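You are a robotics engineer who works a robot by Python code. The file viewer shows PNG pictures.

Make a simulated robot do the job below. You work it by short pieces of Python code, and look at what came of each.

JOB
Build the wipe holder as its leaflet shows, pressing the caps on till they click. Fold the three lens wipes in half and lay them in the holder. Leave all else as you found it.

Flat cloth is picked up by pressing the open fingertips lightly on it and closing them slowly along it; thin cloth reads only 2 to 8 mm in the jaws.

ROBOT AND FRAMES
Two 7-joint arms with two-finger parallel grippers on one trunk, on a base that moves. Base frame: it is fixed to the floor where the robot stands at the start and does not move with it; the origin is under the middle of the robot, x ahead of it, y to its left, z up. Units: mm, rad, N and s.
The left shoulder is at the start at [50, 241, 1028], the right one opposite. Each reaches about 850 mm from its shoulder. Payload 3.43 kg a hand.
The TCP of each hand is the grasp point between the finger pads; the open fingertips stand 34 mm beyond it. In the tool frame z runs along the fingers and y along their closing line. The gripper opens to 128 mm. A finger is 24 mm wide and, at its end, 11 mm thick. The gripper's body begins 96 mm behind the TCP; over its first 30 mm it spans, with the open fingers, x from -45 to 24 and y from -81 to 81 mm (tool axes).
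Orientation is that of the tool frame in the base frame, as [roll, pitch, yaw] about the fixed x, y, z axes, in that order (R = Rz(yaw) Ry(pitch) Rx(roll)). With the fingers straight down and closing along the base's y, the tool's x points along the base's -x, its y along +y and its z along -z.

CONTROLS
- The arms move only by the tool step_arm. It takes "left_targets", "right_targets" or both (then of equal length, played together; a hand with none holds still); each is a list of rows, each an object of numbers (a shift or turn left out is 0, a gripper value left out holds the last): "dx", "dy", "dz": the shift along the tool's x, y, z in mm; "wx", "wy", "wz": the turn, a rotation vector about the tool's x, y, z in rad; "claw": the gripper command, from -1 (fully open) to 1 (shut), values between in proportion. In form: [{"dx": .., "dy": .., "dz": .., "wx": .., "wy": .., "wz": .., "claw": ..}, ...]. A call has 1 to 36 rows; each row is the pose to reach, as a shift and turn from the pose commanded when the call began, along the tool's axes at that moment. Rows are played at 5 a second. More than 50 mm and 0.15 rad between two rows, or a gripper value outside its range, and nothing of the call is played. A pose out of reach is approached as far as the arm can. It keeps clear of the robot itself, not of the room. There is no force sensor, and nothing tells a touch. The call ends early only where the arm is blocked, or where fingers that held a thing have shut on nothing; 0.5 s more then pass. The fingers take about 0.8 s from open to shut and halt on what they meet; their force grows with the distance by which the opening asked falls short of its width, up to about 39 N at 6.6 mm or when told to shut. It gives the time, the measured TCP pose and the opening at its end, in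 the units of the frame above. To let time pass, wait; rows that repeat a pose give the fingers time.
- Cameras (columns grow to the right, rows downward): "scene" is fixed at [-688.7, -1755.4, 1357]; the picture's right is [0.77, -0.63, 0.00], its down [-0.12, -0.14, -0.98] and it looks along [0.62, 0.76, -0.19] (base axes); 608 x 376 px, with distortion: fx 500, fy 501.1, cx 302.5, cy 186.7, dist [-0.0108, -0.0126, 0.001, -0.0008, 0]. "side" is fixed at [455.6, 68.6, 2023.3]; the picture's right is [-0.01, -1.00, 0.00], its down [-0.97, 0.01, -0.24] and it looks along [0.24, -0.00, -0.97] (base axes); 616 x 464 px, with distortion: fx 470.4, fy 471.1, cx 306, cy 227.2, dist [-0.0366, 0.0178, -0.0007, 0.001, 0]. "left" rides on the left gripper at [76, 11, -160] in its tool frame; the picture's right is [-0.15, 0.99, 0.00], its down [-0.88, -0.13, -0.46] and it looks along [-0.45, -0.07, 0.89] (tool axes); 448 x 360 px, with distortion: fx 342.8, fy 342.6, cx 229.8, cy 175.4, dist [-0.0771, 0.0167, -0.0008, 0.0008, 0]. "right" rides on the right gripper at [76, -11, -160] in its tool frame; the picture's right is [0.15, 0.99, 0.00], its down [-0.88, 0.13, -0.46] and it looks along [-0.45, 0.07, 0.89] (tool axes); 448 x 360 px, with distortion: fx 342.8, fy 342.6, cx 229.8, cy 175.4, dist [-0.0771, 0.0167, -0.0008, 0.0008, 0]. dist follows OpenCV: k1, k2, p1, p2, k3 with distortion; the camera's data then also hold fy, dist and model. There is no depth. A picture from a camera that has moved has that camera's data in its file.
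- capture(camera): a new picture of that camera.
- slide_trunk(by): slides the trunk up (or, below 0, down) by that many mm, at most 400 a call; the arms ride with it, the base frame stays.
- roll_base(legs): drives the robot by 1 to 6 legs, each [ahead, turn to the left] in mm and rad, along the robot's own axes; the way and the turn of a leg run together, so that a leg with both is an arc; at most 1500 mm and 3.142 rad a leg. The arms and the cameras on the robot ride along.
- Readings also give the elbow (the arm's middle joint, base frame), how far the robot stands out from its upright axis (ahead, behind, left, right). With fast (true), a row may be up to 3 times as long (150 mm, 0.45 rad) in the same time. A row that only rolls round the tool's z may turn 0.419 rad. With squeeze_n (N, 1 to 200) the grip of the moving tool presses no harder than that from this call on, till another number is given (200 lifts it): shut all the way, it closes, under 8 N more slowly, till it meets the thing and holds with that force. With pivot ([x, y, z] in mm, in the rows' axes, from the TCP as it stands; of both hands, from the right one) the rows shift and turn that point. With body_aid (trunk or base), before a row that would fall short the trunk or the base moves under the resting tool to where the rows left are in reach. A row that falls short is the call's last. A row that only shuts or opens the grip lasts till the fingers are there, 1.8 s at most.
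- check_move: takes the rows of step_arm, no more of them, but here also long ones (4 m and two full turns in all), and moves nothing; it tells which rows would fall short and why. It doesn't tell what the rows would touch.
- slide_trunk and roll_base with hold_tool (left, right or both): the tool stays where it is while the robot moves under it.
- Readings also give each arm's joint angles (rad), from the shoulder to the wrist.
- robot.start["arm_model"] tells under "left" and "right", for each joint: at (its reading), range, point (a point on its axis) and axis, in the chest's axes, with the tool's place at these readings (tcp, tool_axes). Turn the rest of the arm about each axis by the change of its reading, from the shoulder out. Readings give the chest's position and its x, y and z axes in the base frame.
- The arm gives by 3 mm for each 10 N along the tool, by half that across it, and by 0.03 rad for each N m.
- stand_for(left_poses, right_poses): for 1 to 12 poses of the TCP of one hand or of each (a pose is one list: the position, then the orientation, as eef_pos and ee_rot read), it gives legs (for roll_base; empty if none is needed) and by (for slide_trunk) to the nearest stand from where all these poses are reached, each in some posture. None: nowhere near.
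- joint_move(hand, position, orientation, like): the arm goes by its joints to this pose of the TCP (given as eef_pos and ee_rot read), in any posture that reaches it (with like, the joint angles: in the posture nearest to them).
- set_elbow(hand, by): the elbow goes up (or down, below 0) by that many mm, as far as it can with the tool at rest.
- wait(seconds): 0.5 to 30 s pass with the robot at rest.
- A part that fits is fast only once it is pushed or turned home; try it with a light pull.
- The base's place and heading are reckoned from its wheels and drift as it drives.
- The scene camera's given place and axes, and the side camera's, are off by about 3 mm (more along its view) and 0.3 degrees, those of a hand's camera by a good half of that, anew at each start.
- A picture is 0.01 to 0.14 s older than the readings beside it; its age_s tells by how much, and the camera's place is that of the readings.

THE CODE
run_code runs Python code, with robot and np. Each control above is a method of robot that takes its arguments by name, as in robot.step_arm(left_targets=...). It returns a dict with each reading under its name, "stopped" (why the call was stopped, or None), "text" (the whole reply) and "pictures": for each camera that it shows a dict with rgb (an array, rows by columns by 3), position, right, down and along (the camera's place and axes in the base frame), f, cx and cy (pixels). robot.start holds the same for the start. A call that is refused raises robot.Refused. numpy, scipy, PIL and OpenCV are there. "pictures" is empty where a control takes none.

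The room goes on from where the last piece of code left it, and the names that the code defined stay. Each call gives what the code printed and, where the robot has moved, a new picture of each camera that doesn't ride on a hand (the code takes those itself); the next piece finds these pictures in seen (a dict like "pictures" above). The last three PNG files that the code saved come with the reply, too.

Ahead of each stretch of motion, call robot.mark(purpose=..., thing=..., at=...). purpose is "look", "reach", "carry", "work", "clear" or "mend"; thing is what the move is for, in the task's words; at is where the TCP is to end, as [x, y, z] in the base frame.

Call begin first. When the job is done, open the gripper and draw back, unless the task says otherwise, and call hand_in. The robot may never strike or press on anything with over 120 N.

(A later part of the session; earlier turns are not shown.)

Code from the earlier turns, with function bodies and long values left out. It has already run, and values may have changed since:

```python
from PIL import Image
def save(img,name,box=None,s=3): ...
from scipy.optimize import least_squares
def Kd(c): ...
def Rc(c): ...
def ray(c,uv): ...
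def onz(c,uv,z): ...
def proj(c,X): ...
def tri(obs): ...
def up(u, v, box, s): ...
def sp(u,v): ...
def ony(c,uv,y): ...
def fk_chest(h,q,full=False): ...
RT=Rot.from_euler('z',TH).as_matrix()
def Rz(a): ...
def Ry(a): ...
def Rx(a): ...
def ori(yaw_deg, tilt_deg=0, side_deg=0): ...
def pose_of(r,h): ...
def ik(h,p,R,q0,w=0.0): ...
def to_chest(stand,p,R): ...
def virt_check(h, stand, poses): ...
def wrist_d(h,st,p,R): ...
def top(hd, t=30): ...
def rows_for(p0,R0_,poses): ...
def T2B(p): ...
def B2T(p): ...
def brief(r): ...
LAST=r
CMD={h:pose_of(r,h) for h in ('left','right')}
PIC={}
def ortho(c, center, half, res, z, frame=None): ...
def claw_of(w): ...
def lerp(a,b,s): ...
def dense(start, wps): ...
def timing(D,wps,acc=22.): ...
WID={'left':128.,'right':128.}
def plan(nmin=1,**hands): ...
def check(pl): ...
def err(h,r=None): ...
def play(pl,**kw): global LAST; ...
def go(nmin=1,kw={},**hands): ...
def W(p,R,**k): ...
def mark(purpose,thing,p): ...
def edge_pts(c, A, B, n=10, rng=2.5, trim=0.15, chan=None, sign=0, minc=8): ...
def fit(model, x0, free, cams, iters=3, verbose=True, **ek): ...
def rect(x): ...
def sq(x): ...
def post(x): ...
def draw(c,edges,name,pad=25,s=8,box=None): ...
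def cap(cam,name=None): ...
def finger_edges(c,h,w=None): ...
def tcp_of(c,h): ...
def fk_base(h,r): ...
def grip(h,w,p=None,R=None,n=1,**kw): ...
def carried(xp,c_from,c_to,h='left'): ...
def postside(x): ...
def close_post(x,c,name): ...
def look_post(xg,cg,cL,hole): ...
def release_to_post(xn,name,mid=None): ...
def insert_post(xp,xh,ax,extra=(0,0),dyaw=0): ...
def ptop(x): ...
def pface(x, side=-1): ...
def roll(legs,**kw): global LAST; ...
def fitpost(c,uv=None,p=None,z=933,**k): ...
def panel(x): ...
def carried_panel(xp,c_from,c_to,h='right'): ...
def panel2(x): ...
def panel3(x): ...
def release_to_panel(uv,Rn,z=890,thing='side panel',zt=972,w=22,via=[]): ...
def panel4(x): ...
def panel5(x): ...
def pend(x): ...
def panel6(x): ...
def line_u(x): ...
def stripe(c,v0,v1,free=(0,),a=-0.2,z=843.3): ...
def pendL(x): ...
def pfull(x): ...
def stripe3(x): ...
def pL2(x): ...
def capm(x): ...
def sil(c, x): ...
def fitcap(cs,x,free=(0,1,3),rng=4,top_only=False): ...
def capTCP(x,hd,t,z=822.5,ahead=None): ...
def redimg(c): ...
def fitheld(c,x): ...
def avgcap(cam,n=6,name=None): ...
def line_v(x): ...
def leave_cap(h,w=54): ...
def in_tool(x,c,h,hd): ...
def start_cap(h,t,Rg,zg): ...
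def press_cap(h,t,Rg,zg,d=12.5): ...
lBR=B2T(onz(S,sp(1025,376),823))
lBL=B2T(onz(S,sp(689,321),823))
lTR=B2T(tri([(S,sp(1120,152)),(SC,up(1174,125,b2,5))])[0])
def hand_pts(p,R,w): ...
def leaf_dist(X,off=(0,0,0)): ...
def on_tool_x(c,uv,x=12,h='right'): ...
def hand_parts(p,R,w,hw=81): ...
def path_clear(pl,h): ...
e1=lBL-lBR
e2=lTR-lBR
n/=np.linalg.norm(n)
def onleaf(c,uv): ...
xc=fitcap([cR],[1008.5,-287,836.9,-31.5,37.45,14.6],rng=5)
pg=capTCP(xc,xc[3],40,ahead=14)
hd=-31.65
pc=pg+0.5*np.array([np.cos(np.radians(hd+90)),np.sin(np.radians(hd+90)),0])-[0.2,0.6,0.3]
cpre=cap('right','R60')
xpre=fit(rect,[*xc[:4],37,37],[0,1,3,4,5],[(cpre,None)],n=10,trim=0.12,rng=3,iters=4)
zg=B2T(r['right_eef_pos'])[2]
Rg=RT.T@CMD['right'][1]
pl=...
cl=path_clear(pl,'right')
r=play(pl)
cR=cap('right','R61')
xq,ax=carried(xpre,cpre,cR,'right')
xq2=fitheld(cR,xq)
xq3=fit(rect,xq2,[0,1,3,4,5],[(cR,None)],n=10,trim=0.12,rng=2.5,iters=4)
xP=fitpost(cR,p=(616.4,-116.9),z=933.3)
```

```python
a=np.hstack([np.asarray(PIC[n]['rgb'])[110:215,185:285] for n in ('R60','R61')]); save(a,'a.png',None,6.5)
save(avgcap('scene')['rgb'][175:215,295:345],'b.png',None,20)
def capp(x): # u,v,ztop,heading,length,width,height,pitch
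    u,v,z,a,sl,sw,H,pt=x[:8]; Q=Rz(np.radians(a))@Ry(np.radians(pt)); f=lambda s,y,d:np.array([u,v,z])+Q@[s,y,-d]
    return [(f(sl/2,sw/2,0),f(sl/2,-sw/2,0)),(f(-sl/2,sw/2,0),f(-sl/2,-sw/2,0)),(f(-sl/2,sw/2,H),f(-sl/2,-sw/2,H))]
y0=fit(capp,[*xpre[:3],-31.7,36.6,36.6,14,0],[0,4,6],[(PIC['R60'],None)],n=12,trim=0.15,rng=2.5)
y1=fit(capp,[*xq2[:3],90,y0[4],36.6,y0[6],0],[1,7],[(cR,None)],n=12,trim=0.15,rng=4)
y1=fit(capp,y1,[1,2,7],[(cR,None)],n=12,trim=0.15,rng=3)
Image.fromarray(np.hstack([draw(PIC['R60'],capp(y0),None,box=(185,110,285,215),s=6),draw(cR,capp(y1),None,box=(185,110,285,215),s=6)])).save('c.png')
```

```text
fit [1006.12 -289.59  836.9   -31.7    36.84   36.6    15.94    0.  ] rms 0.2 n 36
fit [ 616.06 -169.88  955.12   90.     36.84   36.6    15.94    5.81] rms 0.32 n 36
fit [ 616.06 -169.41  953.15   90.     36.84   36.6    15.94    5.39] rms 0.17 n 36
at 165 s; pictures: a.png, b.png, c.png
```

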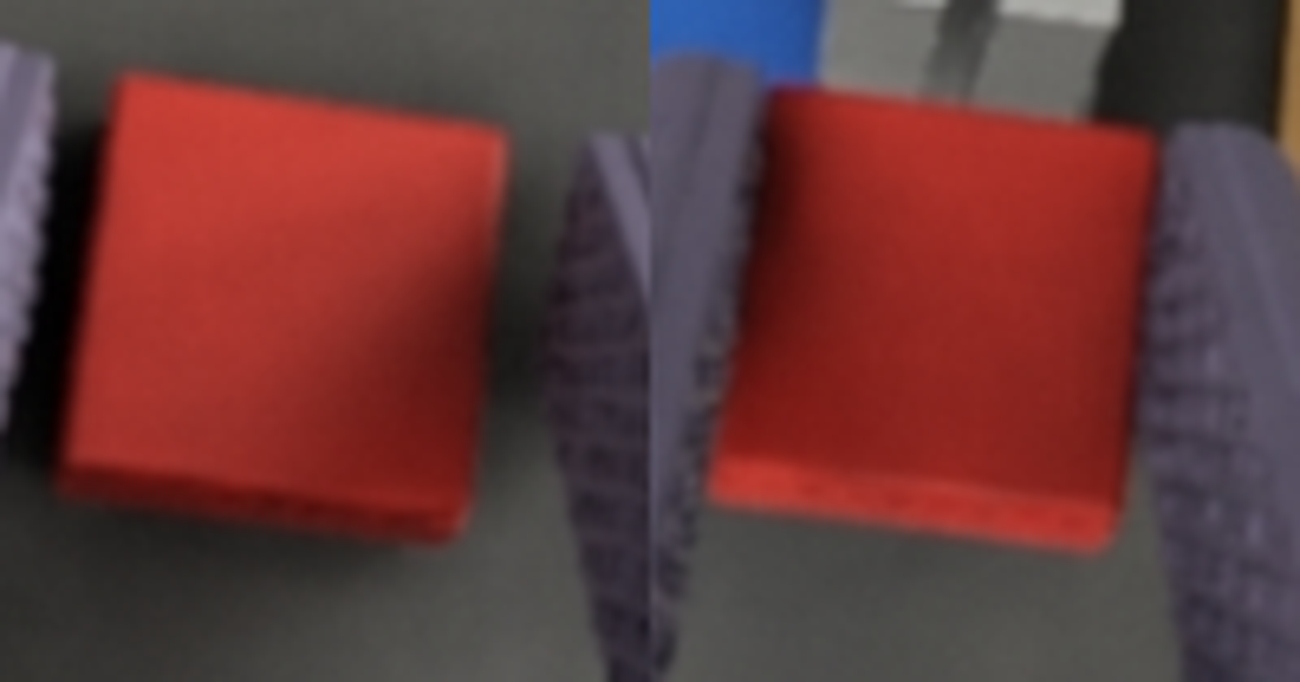

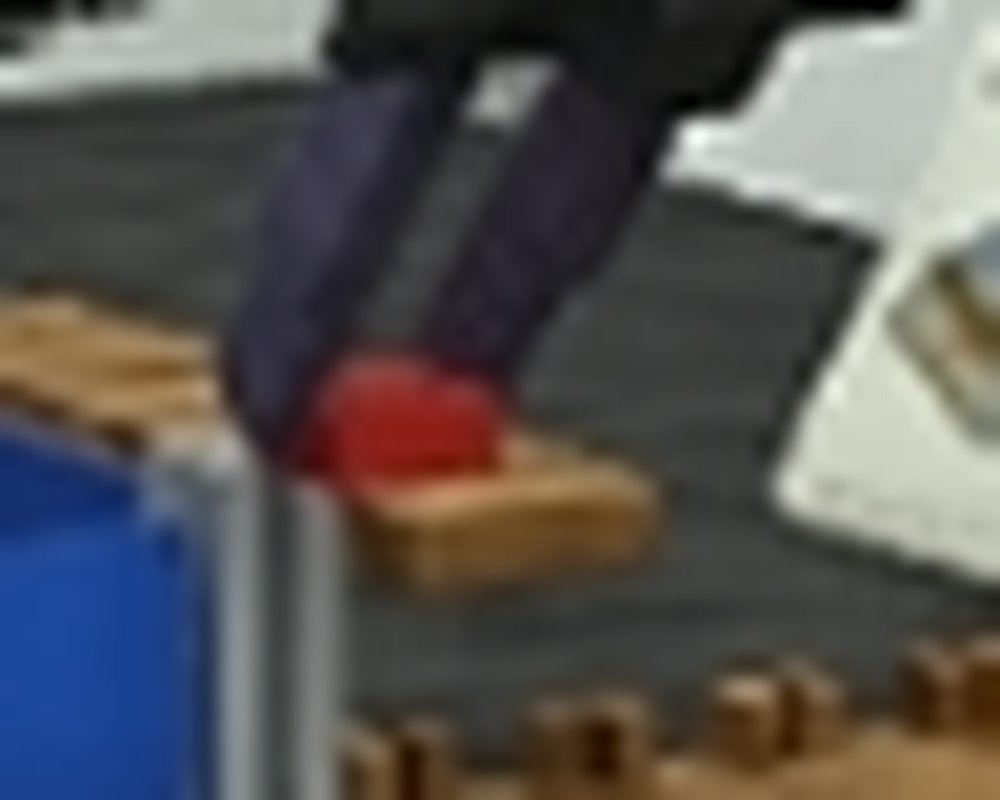

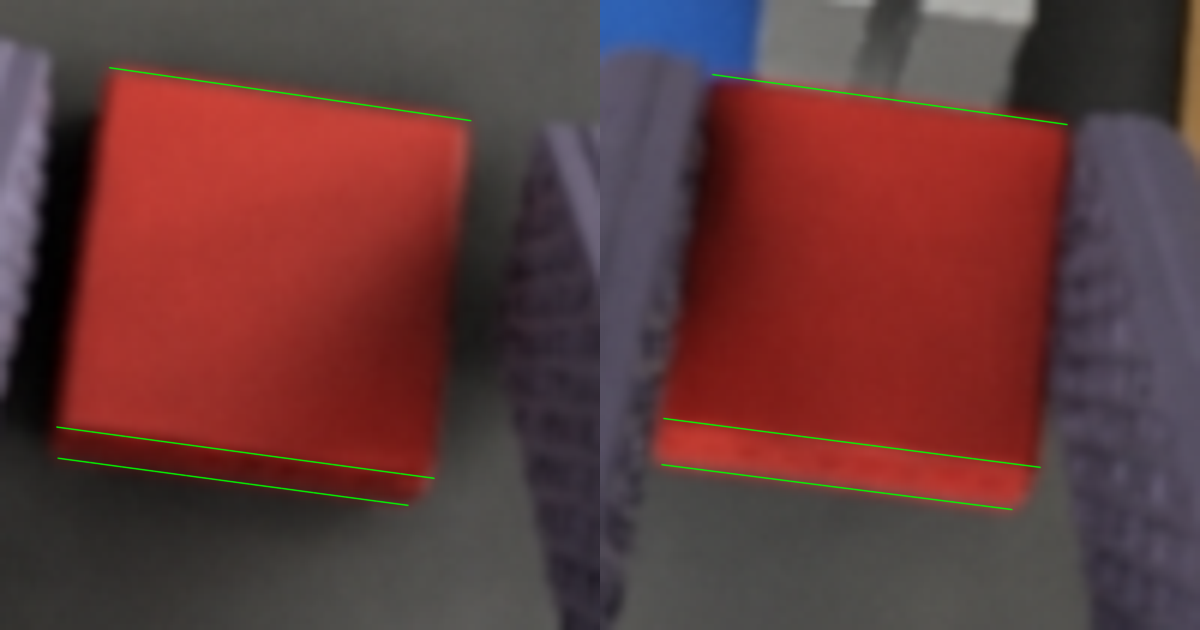

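```python
y00=fit(capp,[*xpre[:3],-31.7,36.6,36.6,14.3,0],[0,4],[(PIC['R60'],[0,2])],n=12,trim=0.15,rng=2.5)
for pt in (0,3,5.5):
    y=fit(capp,[616.0,-170,955.1,90,y00[4],36.6,14.3,pt],[1],[(cR,[0,2])],n=12,trim=0.15,rng=3,verbose=False)
    print(pt,y[:3],'bottom centre',y[:3]+Rz(np.pi/2)@Ry(np.radians(pt))@[0,0,-14.3])
# width of the top face at its far and near ends
for n,xx in (('R60',[*xpre[:3],-31.7]),('R61',[616.0,-170,955.1,90])):
    c=redimg(PIC[n]); Q=Rz(np.radians(xx[3])); out=[]
    for s0,s1 in ((11,16.5),(-16.5,-11)):
        m=lambda x:[(np.array(xx[:3])+Q@[s0,x[0],0],np.array(xx[:3])+Q@[s1,x[0],0]),(np.array(xx[:3])+Q@[s0,x[1],0],np.array(xx[:3])+Q@[s1,x[1],0])]
        k=fit(m,[18.3,-18.3],[0,1],[(c,None)],n=6,trim=0.05,rng=3,verbose=False); out.append(k[0]-k[1])
    print(n,out)
```

```text
fit [1005.94 -289.59  836.9   -31.7    37.15   36.6    14.3     0.  ] rms 0.07 n 24
0 [ 616.   -171.05  955.1 ] bottom centre [ 616.   -171.05  940.8 ]
3 [ 616.   -170.57  955.1 ] bottom centre [ 616.   -171.32  940.82]
5.5 [ 616.   -170.18  955.1 ] bottom centre [ 616.   -171.55  940.87]
R60 [np.float64(37.42362640032434), np.float64(37.53010750050906)]
R61 [np.float64(36.195638823959015), np.float64(36.38205990720117)]
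at 165 s; pictures: none, as the robot has not moved
```

```python
Rg=top(90.3,40); t=np.array([615.8+0.8,-183+53.1])
if start_cap('right',t,Rg,zg):
    zh=press_cap('right',t,Rg,zg,d=11.5)
    S0=avgcap('scene')
    r=go(right=[W((*t,zh+4),Rg,v=6)])
    S1=avgcap('scene')
    save(np.hstack([x['rgb'][186:230,290:320] for x in (S0,S1)]),'b.png',None,20)
save(cap('right')['rgb'],'a.png',(160,90,320,230),6)
```

```text
right t 166.8 at [ 616.56 -129.69  965.  ] err [-0.04  0.21  0.  ] [-0. -3.  1.] w 36.0 q [2.007, 1.845, -2.131, 2.224, -1.196, 1.07, -0.953] cz 1199.4
right t 168.1 at [ 616.33 -130.14  960.2 ] err [-0.27 -0.24 11.3 ] [ 9. -5.  1.] w 36.0 q [1.991, 1.843, -2.143, 2.211, -1.189, 1.045, -0.981] cz 1199.7
rise over the table grasp 101.5
right t 169.1 at [ 616.28 -129.84  964.3 ] err [-0.32  0.06  0.1 ] [-0. -3.  1.] w 36.0 q [1.988, 1.843, -2.119, 2.225, -1.194, 1.065, -0.956] cz 1199.2
at 169 s; pictures: scene, side, b.png, a.png
```

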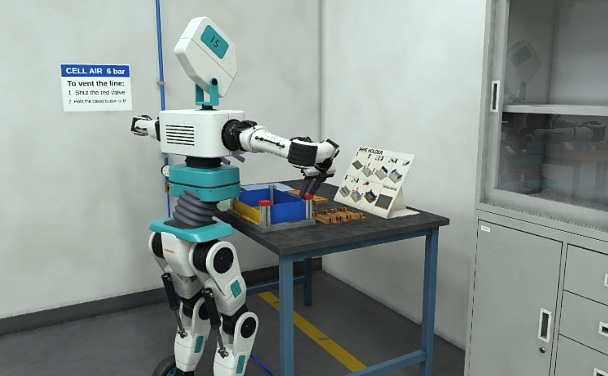

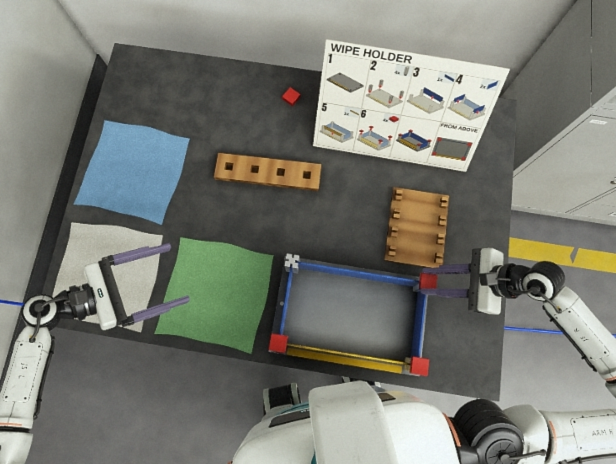

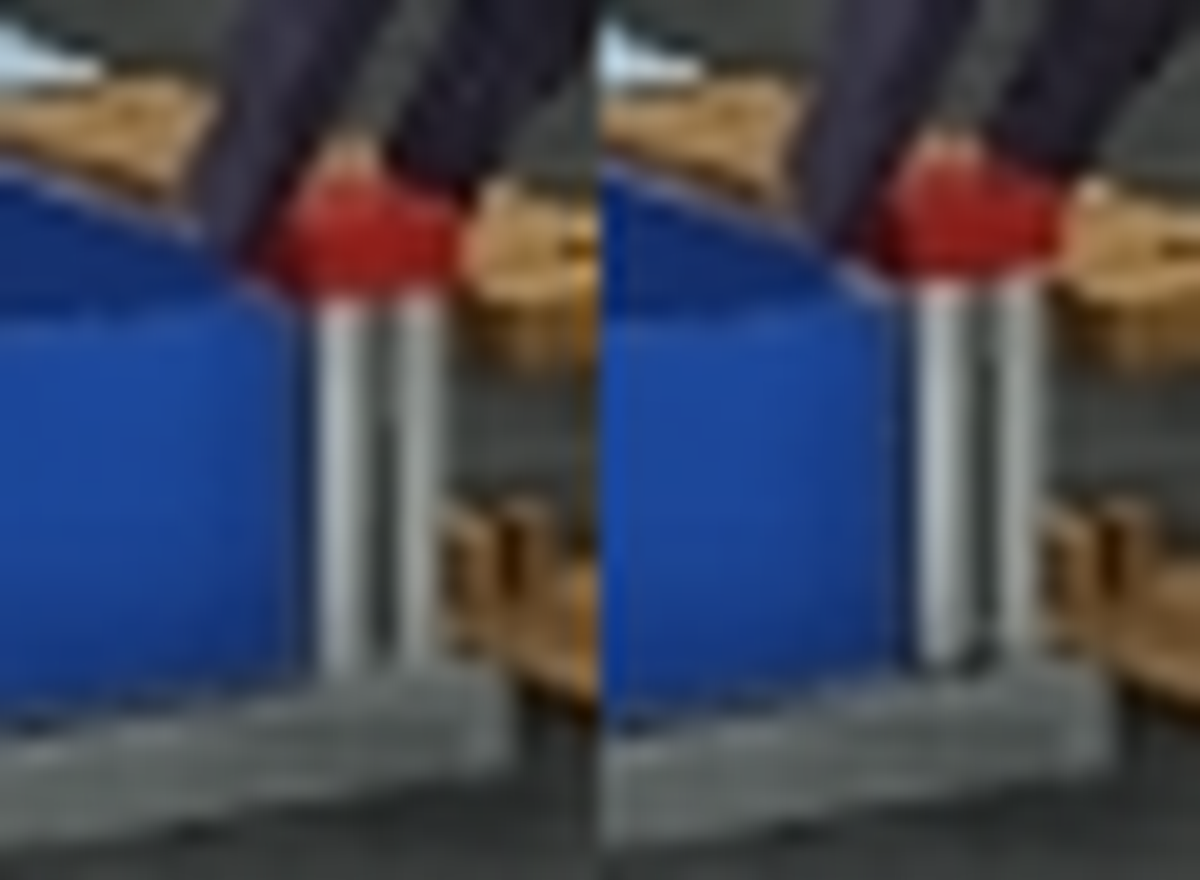

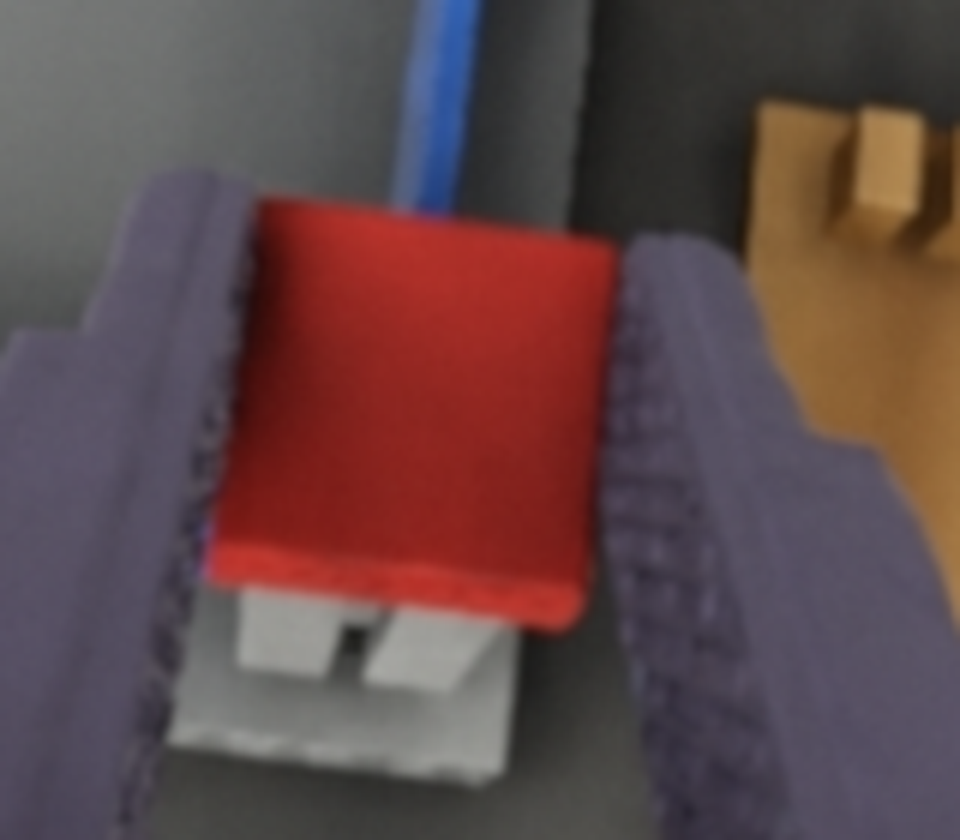

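```python
r=go(right=[W((*t,zh-6),Rg,v=5)])
pc,Rg=leave_cap('right',w=54)
r=go(right=[W(pc+[0,-8,20],Rg,v=25,r=10),W(pc+[-10,-50,65],top(90,25),w=70)])
ch=B2T(LAST['chest position']); print(ch)
for hd_ in (-35,-40,-45):
    for t_ in (45,50,55):
        pg=capTCP((1093,288),-32,t_,ahead=34*np.sin(np.radians(t_))-12*np.cos(np.radians(t_)))
        st=(ch[0],ch[1],hd_,1200)
        print(hd_,t_,round(wrist_d('left',st,pg,top(-32,t_))[0]),virt_check('left',st,[((750,100,1030),top(-80,55)),(pg+[0,0,70],top(-32,t_)),(pg,top(-32,t_)),(pg+[0,0,90],top(-32,t_)),((617,272,975),top(-90,t_)),((617,220,945),top(-90,t_))])[:150])
```

```text
right t 169.7 at [ 616.5  -129.91  960.4 ] err [-0.1  -0.01  6.2 ] [ 4. -1.  0.] w 36.0 q [1.977, 1.838, -2.129, 2.215, -1.19, 1.047, -0.972] cz 1199.7
right t 170.7 at [ 616.42 -130.02  960.1 ] err [-0.18 -0.12  0.5 ] [ 2. -0.  1.] w 54.0 q [1.976, 1.84, -2.124, 2.218, -1.19, 1.049, -0.97] cz 1199.3
right t 172.4 at [ 606.61 -179.96 1025.3 ] err [ 0.01 -0.06  0.7 ] [ 2. -3. -2.] w 71.0 q [2.014, 1.841, -1.789, 2.274, -1.229, 1.48, -0.733] cz 1199.4
[ 202.63   33.05 1199.4 ]
-35 45 612 every row is in reach
-35 50 607 every row is in reach
-35 55 604 every row is in reach
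-40 45 604 every row is in reach
-40 50 600 every row is in reach
-40 55 597 every row is in reach
-45 45 599 every row is in reach
-45 50 595 every row is in reach
-45 55 593 every row is in reach
at 172 s; pictures: scene, side
```

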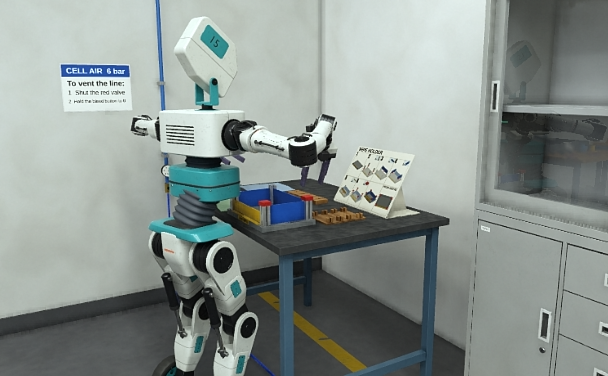

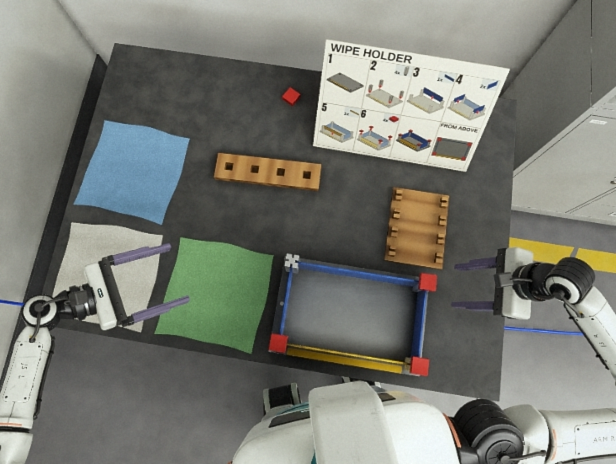

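```python
sc=cap('scene'); bb=(110,130)
def rob(x,y,z,st=(202.7,33.1,20.86)):
    return T2B(np.array([st[0],st[1],0])+Rz(np.radians(st[2]))@[x,y,z])
obs=[(495,410),(350,447),(155,392)]
def f(p):
    xf,xb,hw,z=p
    return np.concatenate([proj(sc,rob(*q))[0]-up(*o,bb,4) for q,o in zip(((xf,-hw,z),(xb,-hw,z),(xb,hw,z)),obs)])
s=least_squares(f,[30,-180,150,830]); print('pelvis',s.x,s.fun)
def on_rob_y(uv,y,st=(202.7,33.1,20.86)):
    o,v=ray(sc,uv); Q=RT@Rz(np.radians(st[2])); o=Q.T@(o-T2B((st[0],st[1],0))); v=Q.T@v; return o+v*(y-o[1])/v[1]
for n,uv in (('hip centre',(455,520)),('hip front',(512,510)),('thigh front',(543,610)),('knee front',(593,780)),('waist corner',(518,215)),('waist bottom',(510,268))):
    print(n,[on_rob_y(up(*uv,bb,4),y) for y in (-100,-150,-190)])
save(cap('side')['rgb'],'a.png',(220,350,480,464),5)
```

```text
pelvis [  57.74 -117.75  151.98  823.27] [-0.17 -0.58  0.15  0.55  0.   -0.01]
hip centre [array([  48.91, -100.  ,  700.52]), array([   5.05, -150.  ,  723.23]), array([ -30.04, -190.  ,  741.39])]
hip front [array([ 125.89, -100.  ,  690.62]), array([  79.37, -150.  ,  713.66]), array([  42.15, -190.  ,  732.1 ])]
thigh front [array([ 166.35, -100.  ,  570.34]), array([ 118.43, -150.  ,  597.54]), array([  80.09, -190.  ,  619.3 ])]
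knee front [array([ 236. , -100. ,  352.3]), array([ 185.67, -150.  ,  387.04]), array([ 145.41, -190.  ,  414.84])]
waist corner [array([ 144.11, -100.  ,  994.32]), array([  96.96, -150.  , 1006.86]), array([  59.24, -190.  , 1016.89])]
waist bottom [array([ 131.45, -100.  ,  942.24]), array([  84.74, -150.  ,  956.58]), array([  47.37, -190.  ,  968.05])]
at 172 s; pictures: a.png
```

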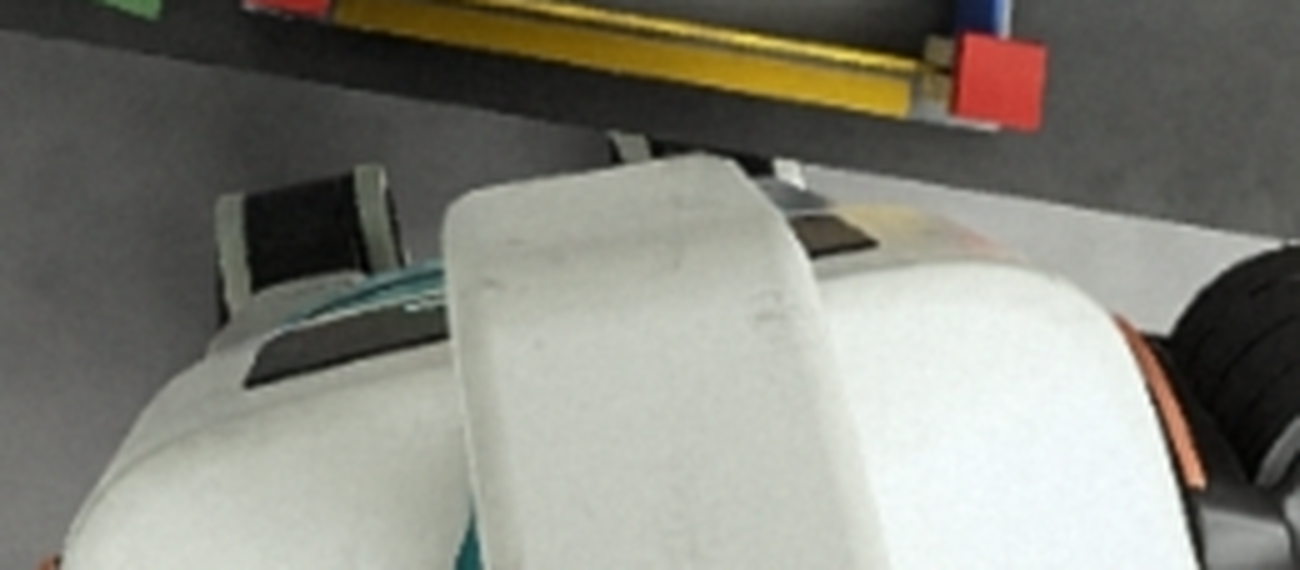

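```python
e=fit(line_u,[372,-0.2,822.5,0,120],[0,1],[(PIC['R48'],None)],n=14,trim=0.02,rng=8)
assert e[0]>366
pg=capTCP((1093,288),-32,50,ahead=18.3)
mark('reach','cap',pg)
r=roll([[0,np.radians(-40-20.86)]])
cL=cap('left','L62'); save(cL['rgb'],'a.png',None,2)
```

```text
fit [371.65  -0.41 822.5    0.   120.  ] rms 2.84 n 13
stopped in leg 1: the robot was blocked (the scanner: something stands in the base's way); the commanded pose is now the measured one [206.6, -1.1, -0.609] chest [ 202.63   33.05 1199.4 ] hd -25.246983349803056 L [ 733.4    98.79 1030.5 ] R [ 328.52 -405.49 1025.2 ] [520.0, 280.0, 600.0, 610.0]
at 179 s; pictures: scene, side, a.png
```

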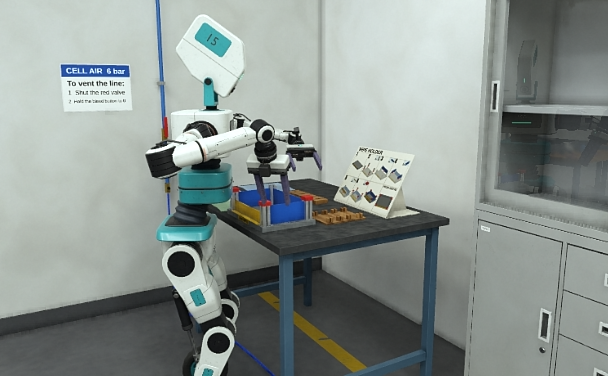

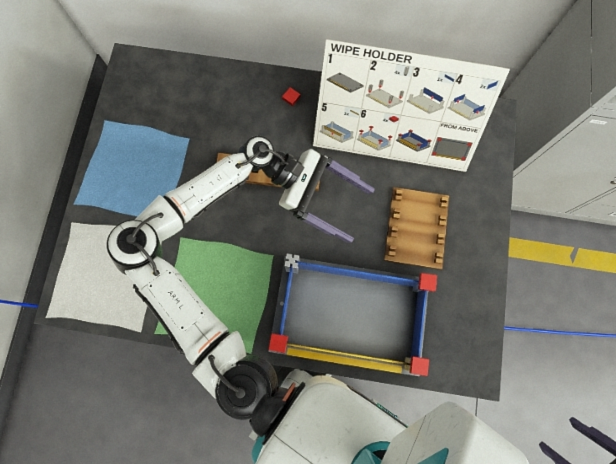

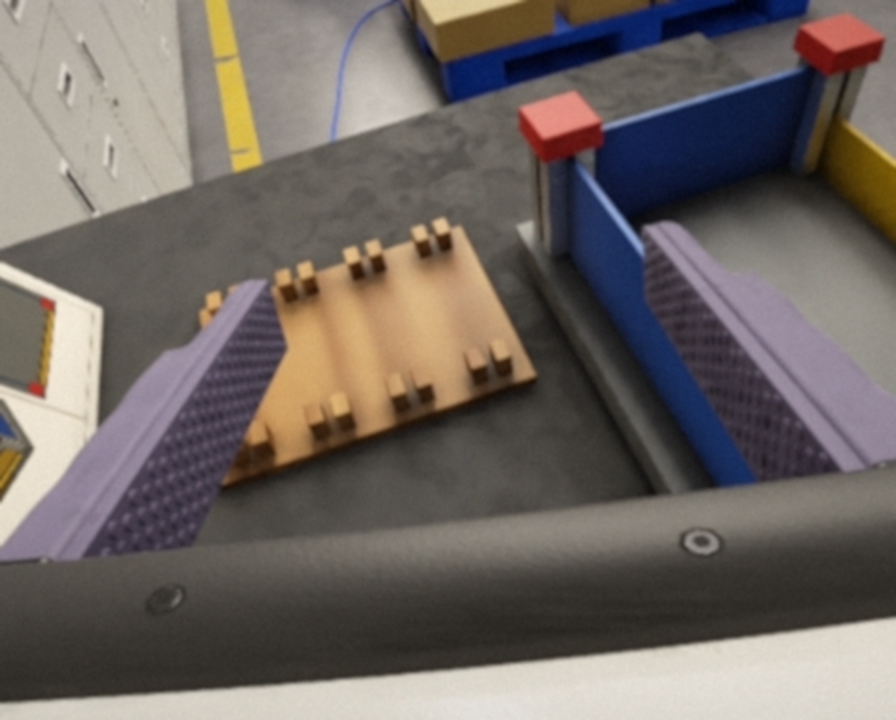

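```python
ch=B2T(LAST['chest position']); hd_=-25.25
print(LAST['text'])
xk=fitcap([cL],[616.7,-117.7,939,0,37.4,14.5],rng=6); xk=fitcap([cL],[426.4,-115.4,939,0,37.4,14.5],rng=6)
def capTCP2(x,hd,t):
    tr=np.radians(t); return capTCP(x,hd,t,ahead=34*np.sin(tr)-12*np.cos(tr)+4.5*(45-t)/15)
for z in (1200,1160,1130,1110):
    for t_ in (55,60,65):
        pg=capTCP2((1093,288),-32,t_); st=(ch[0],ch[1],hd_,z)
        print(z,t_,round(wrist_d('left',st,pg,top(-32,t_))[0]),virt_check('left',st,[((850,250,1000),top(-70,60)),(pg+[0,0,70],top(-32,t_)),(pg,top(-32,t_)),(pg+[0,0,90],top(-32,t_)),((617,280,970),top(-90,t_)),((617,225,945),top(-90,t_))])[:230])
```

```text
time: 179.1
left_eef_pos: [739.6, -24.9, 1030.5]
left_ee_rot: [3.133, -1.136, -1.981]
left_grip_width: 110.6
left_joint angles: [1.693, 1.393, -1.932, 1.628, -0.361, 1.094, -1.623]
left_elbow: [617.0, 374.0, 1201.0]
right_eef_pos: [256.3, -454.6, 1025.2]
right_ee_rot: [3.138, -0.438, 0.597]
right_grip_width: 71.0
right_joint angles: [2.014, 1.845, -1.787, 2.274, -1.229, 1.48, -0.733]
right_elbow: [-112.0, -445.0, 1168.0]
trunk travel left (down, up): [-371.0, 30.0]
robot x, y, heading: [206.6, -1.1, -0.609]
stands out: [520.0, 280.0, 600.0, 610.0]
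chest position: [205.3, -1.2, 1199.4]
chest axes: [[0.8207, -0.5714, 0.0], [0.5714, 0.8207, 0.0], [0.0, 0.0, 1.0]]
stopped in leg 1: the robot was blocked (the scanner: something stands in the base's way); the commanded pose is now the measured one
fit [ 620.3  -107.36  939.      0.46   37.4    14.5 ] rms 0.19 n 32
fit [ 433.18 -109.07  939.     -1.19   37.4    14.5 ] rms 0.22 n 32
1200 55 625 left hand would fall short: row 3 (row 3: the arm is stretched; short by 40.0 mm and 0.0 rad; another posture of the arm reaches the last pose; with body_aid the robot looks for a place from which the rows are in reach)
1200 60 624 left hand would fall short: row 3 (row 3: the arm is stretched; short by 35.0 mm and 0.0 rad; another posture of the arm reaches the last pose; with body_aid the robot looks for a place from which the rows are in reach)
1200 65 626 left hand would fall short: row 3 (row 3: joint 4 at its end (1 is at the shoulder); short by 36.0 mm and 0.0 rad; another posture of the arm reaches the last pose; with body_aid the robot looks for a place from which the rows are
1160 55 613 every row is in reach
1160 60 611 every row is in reach
1160 65 611 every row is in reach
1130 55 605 every row is in reach
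1130 60 602 every row is in reach
1130 65 602 every row is in reach
1110 55 601 every row is in reach
1110 60 597 every row is in reach
1110 65 596 every row is in reach
at 179 s; pictures: scene, side
```

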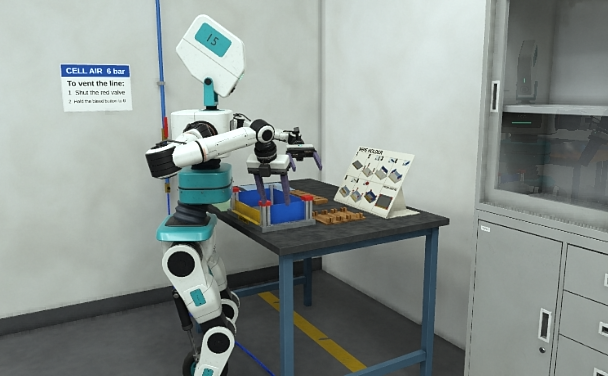

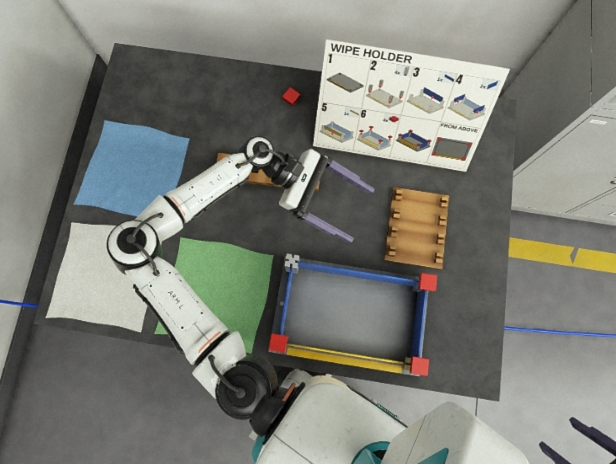

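```python
def trunk(by,**kw):
    global LAST
    r=robot.slide_trunk(by=by,**kw); LAST=r
    for h in ('left','right'): CMD[h]=pose_of(r,h)
    print(r['stopped'],'chest',B2T(r['chest position']),'L',B2T(CMD['left'][0]),'R',B2T(CMD['right'][0])); return r
r=trunk(-70)
pg=capTCP2((1090.5,297),-31.5,60)
pl=plan(left=[W((870,240,965),top(-65,62),r=80,w=80),W((pg[0]-12,pg[1]+7,905),top(-31.5,60),v=35,w=54)])
print(check(pl)); cl=path_clear(pl,'left'); print(cl)
if min(cl)>25 and 'every' in check(pl)[1]:
    r=play(pl); cL=cap('left','L63'); save(cL['rgb'],'a.png',None,2.8)
```

```text
None chest [ 202.61   33.15 1130.2 ] L [733.41  98.69 961.3 ] R [ 328.52 -405.49  956.  ]
(13, 'every row is in reach')
[166, 159, 146, 125, 102, 80, 68, 61, 55, 33, 37, 51, 57]
left t 183.6 at [1062.38  313.56  903.9 ] err [ 0.04 -0.33 -1.1 ] [-2. -1. -7.] w 55.6 q [1.494, 1.127, -1.93, 0.764, -0.209, 0.515, -1.281] cz 1128.4
at 184 s; pictures: scene, side, a.png
```

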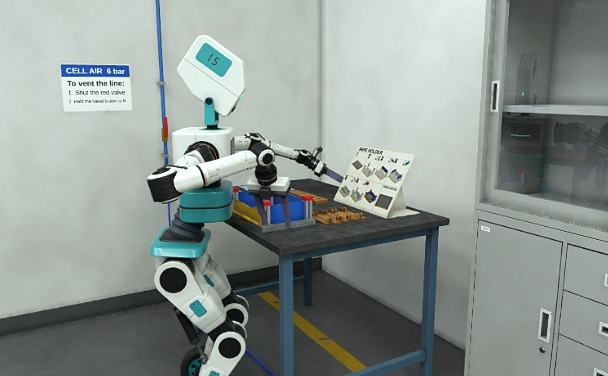

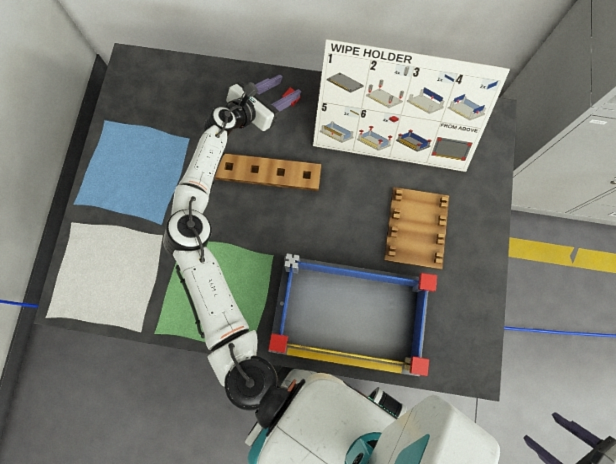

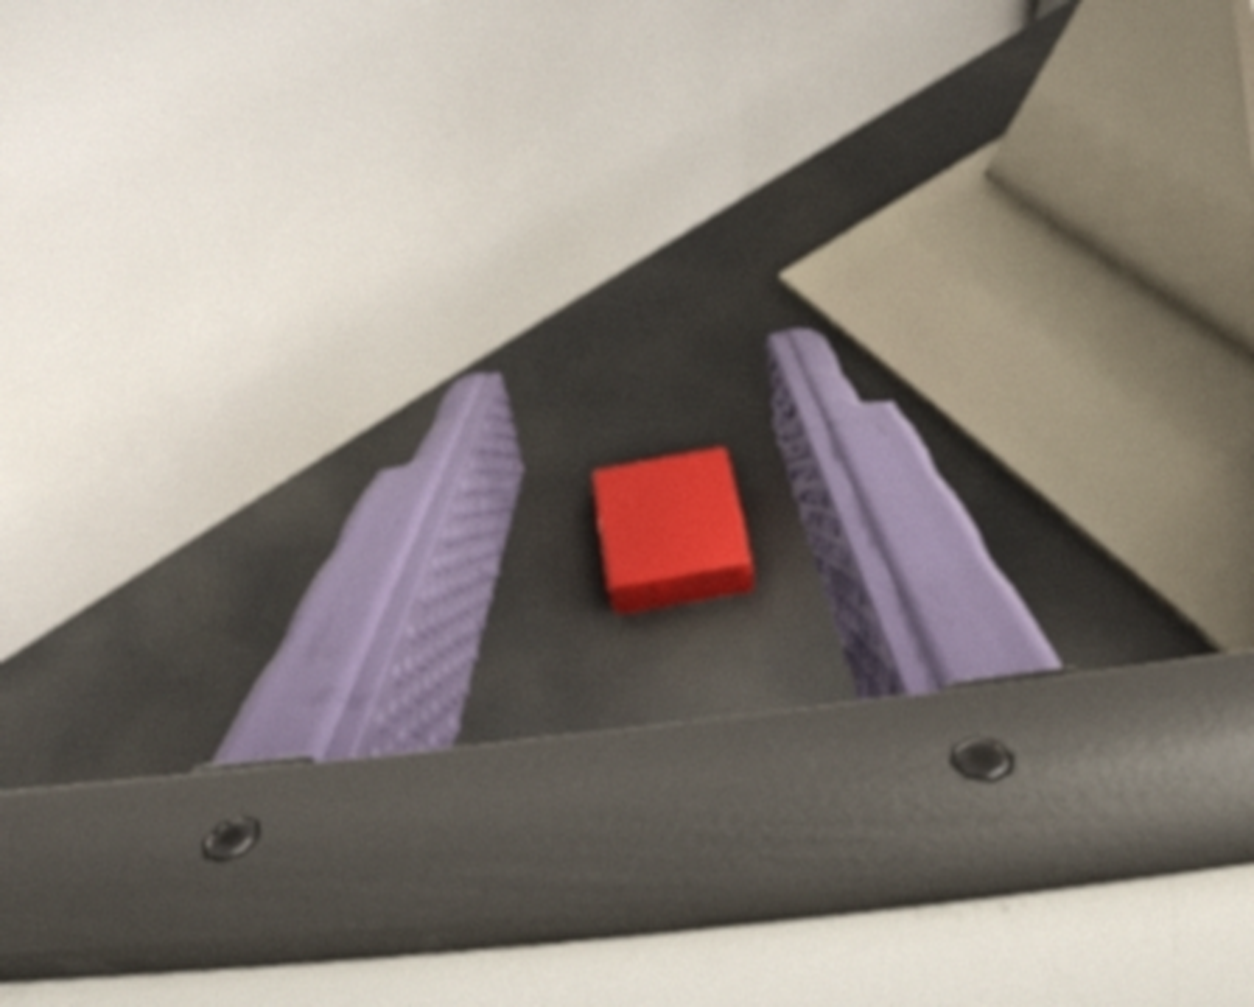

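```python
g=B2T(onz(cL,up(668,517,(0,0),2.8),836.7)); xc=fitcap([cL],[g[0],g[1],836.7,-31.5,37.45,14.6],rng=5)
hd=xc[3]; pg=capTCP2(xc,hd,60); print(pg)
pc=pg-0.3*np.array([np.cos(np.radians(hd+90)),np.sin(np.radians(hd+90)),0])+[0,0.3,0.6]
r=go(left=[W((*pc[:2],872),top(hd+0.2,60),r=12,v=20),W(pc,top(hd+0.2,60),v=12)])
cpre=cap('left','L64'); xpre=fitcap([cpre],xc,rng=4); print(in_tool(xpre,cpre,'left',hd))
x2v=fitcap([cpre,cL],xpre,free=(0,1,2,3,4,5),rng=3)
draw(cpre,capm(xpre)+finger_edges(cpre,'left'),'a.png')
```

```text
fit [1088.24  296.98  836.7   -28.04   37.45   14.6 ] rms 0.33 n 32
[1071.52  305.89  851.89]
left t 184.7 at [1071.08  305.91  851.1 ] err [-0.3  -0.01 -1.39] [-3. -0. -0.] w 55.6 q [1.306, 1.044, -1.808, 0.681, -0.11, 0.422, -1.37] cz 1128.4
fit [1088.12  296.6   836.7   -29.07   37.45   14.6 ] rms 0.99 n 32
[19.41 -0.2 ]
fit [1089.52  295.95  834.58  -28.61   36.8    15.51] rms 0.39 n 64
at 185 s; pictures: scene, side, a.png
```

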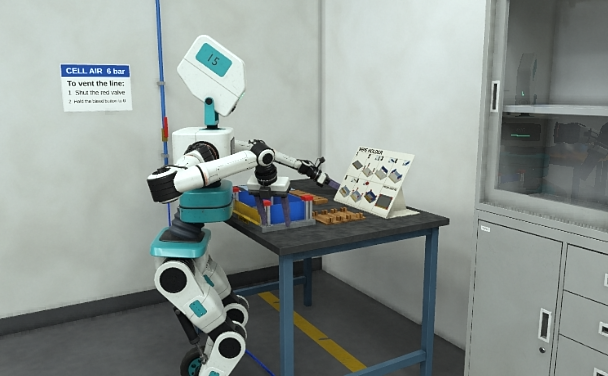

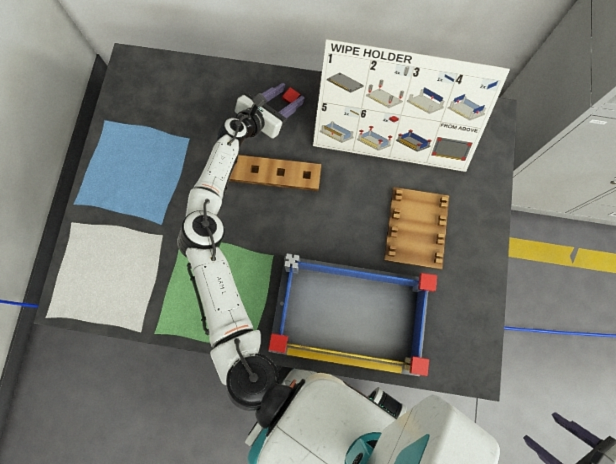

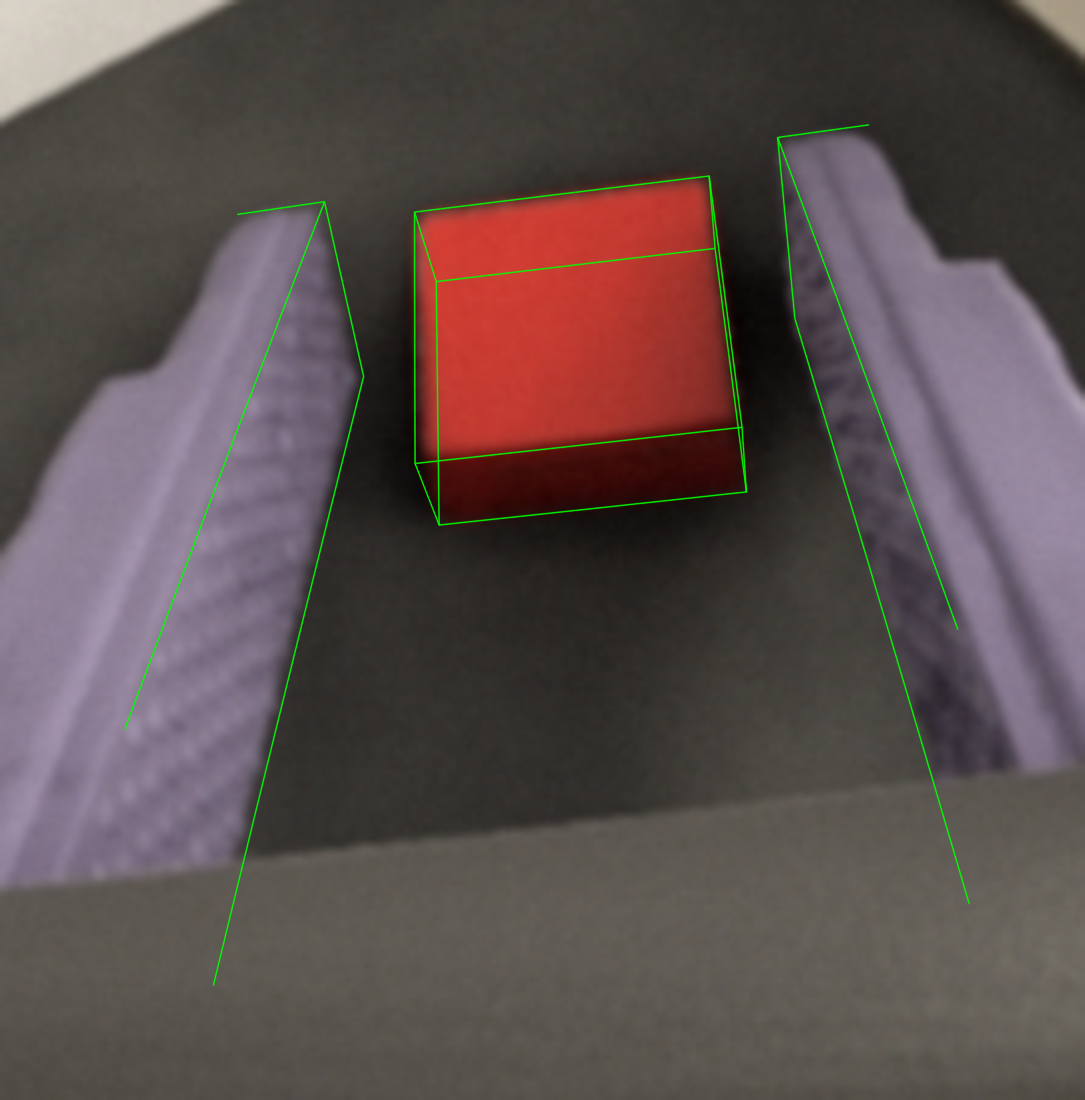

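```python
xpre=fitcap([cpre],[*x2v[:2],835.8,-28.6,36.9,14.6],rng=3); print(in_tool(xpre,cpre,'left',-28.5))
r=grip('left',0,R=top(-28.5,60),n=4); zg=B2T(r['left_eef_pos'])[2]
cg=cap('left','L65')
pc=B2T(CMD['left'][0]); Rg=RT.T@CMD['left'][1]
mark('carry','cap',(616,226,953))
pl=plan(left=[W(pc+[0,0,18],Rg,v=18),W(pc+[-15,8,75],Rg,r=35),W((850,300,975),top(-58,60),r=90),W((615.5,280,zg+117.5),top(-90,60))])
print(check(pl)); cl=path_clear(pl,'left'); print(cl)
r=play(pl)
cL=cap('left','L66')
xq,ax=carried(xpre,cpre,cL,'left'); print(xq,ax*1000)
xq2=fitcap([cL],xq,rng=3)
print([in_tool(x_,cL,'left',-90) for x_ in (xq,xq2)])
xP=fitpost(cL,p=(615.5,208),z=932.3,rng=5)
draw(cL,capm(xq2)+post(xP),'a.png')
```

```text
fit [1088.49  296.23  835.8   -28.55   36.9    14.6 ] rms 0.44 n 32
[19.92 -0.2 ]
left t 185.9 at [1070.99  305.28  851.4 ] err [-0.39 -0.64 -1.09] [-3. -2. -3.] w 36.0 q [1.3, 1.037, -1.799, 0.661, -0.106, 0.447, -1.384] cz 1128.4
(14, 'every row is in reach')
[74, 77, 79, 74, 78, 103, 131, 164, 198, 233, 269, 307, 340, 351]
left t 189.1 at [614.94 279.87 968.6 ] err [-0.56 -0.13 -0.3 ] [ 2. -4.  1.] w 36.0 q [1.908, 2.211, -1.85, 1.977, -0.733, 1.408, -1.395] cz 1129.6
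[615.27 259.96 953.11 -90.69  36.9   14.6 ] [ -5.43  -2.9  999.98]
fit [616.   260.52 953.11 -90.18  36.9   14.6 ] rms 0.72 n 32
[array([19.91,  0.33]), array([19.35,  1.06])]
fit [615.66 209.26 932.3   -0.35  30.     5.4    8.  ] rms 0.97 n 79
at 189 s; pictures: scene, side, a.png
```

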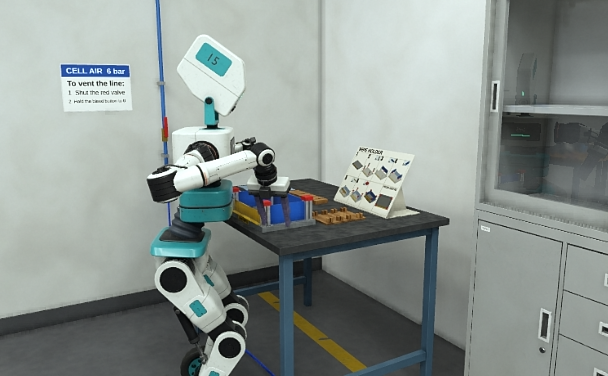

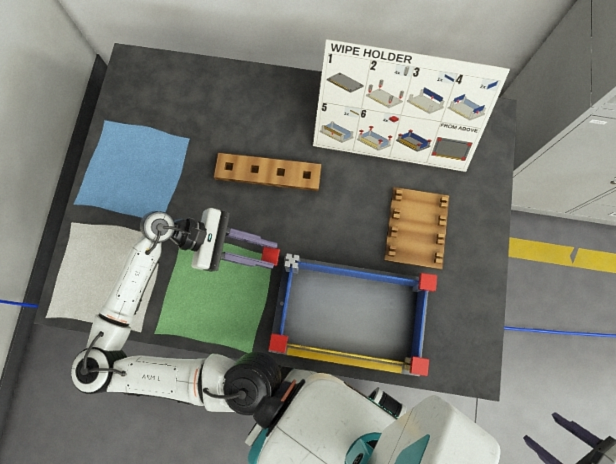

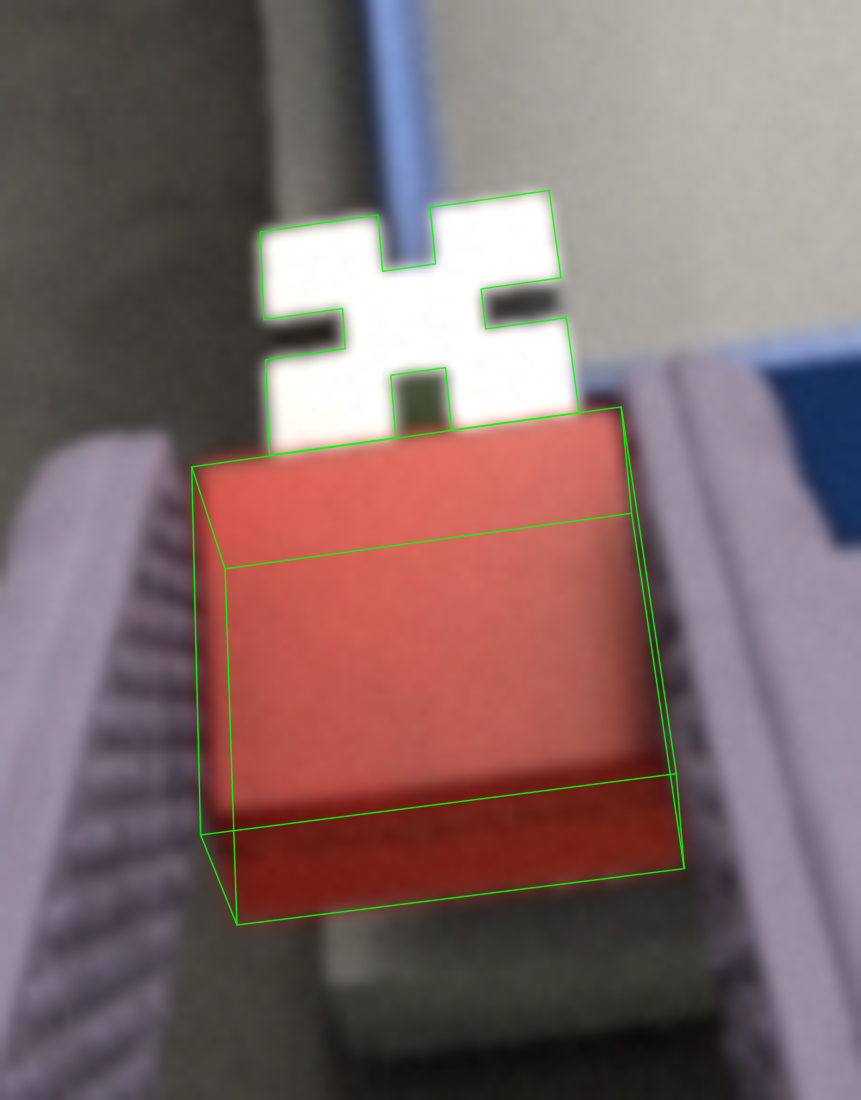

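```python
xP=fit(post,[615.66,209.3,932.3,-0.2,30.3,5.0,8],[0,1,3,4,5],[(cL,[0,1,4,5,6,7,8,9,10,14,15,16,17,18,19])],n=4,trim=0.25,rng=2)
pm=B2T(cL['left_pose'][0]); capc=np.array([pm[0]+0.85,pm[1]-19.7]); d=xP[:2]-capc; print(d)
t=np.array([615.5,280])+d; Rg=top(-90+xP[3]+0.1,60)
if start_cap('left',t,Rg,zg):
    A=cap('left','L67')
    zh=press_cap('left',t,Rg,zg,d=9.5)
    S0=avgcap('left')
    r=go(left=[W((*t,zh+4),Rg,v=6)])
    S1=avgcap('left')
    save(np.hstack([x['rgb'][130:290,185:285] for x in (A,S0,S1)]),'b.png',None,4.5)
else:
    save(cap('left')['rgb'],'a.png',(160,110,320,290),6)
```

```text
fit [615.7  209.39 932.3   -0.31  30.1    4.99   8.  ] rms 0.2 n 60
[ -0.09 -50.78]
left t 190.7 at [615.27 229.32 957.  ] err [-0.13  0.1  -0.7 ] [ 1. -0.  0.] w 36.0 q [1.911, 2.162, -1.93, 2.098, -0.77, 1.241, -1.333] cz 1129.2
left t 191.6 at [614.73 229.53 953.7 ] err [-0.68  0.31 10.1 ] [-14.  -3.  -1.] w 36.0 q [1.909, 2.162, -1.955, 2.086, -0.757, 1.23, -1.367] cz 1129.6
rise over the table grasp 102.30000000000007
left t 192.6 at [614.98 228.66 956.8 ] err [-0.43 -0.56 -0.9 ] [ 2. -0. -2.] w 36.0 q [1.899, 2.161, -1.925, 2.1, -0.764, 1.234, -1.337] cz 1128.9
at 193 s; pictures: scene, side, b.png
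```

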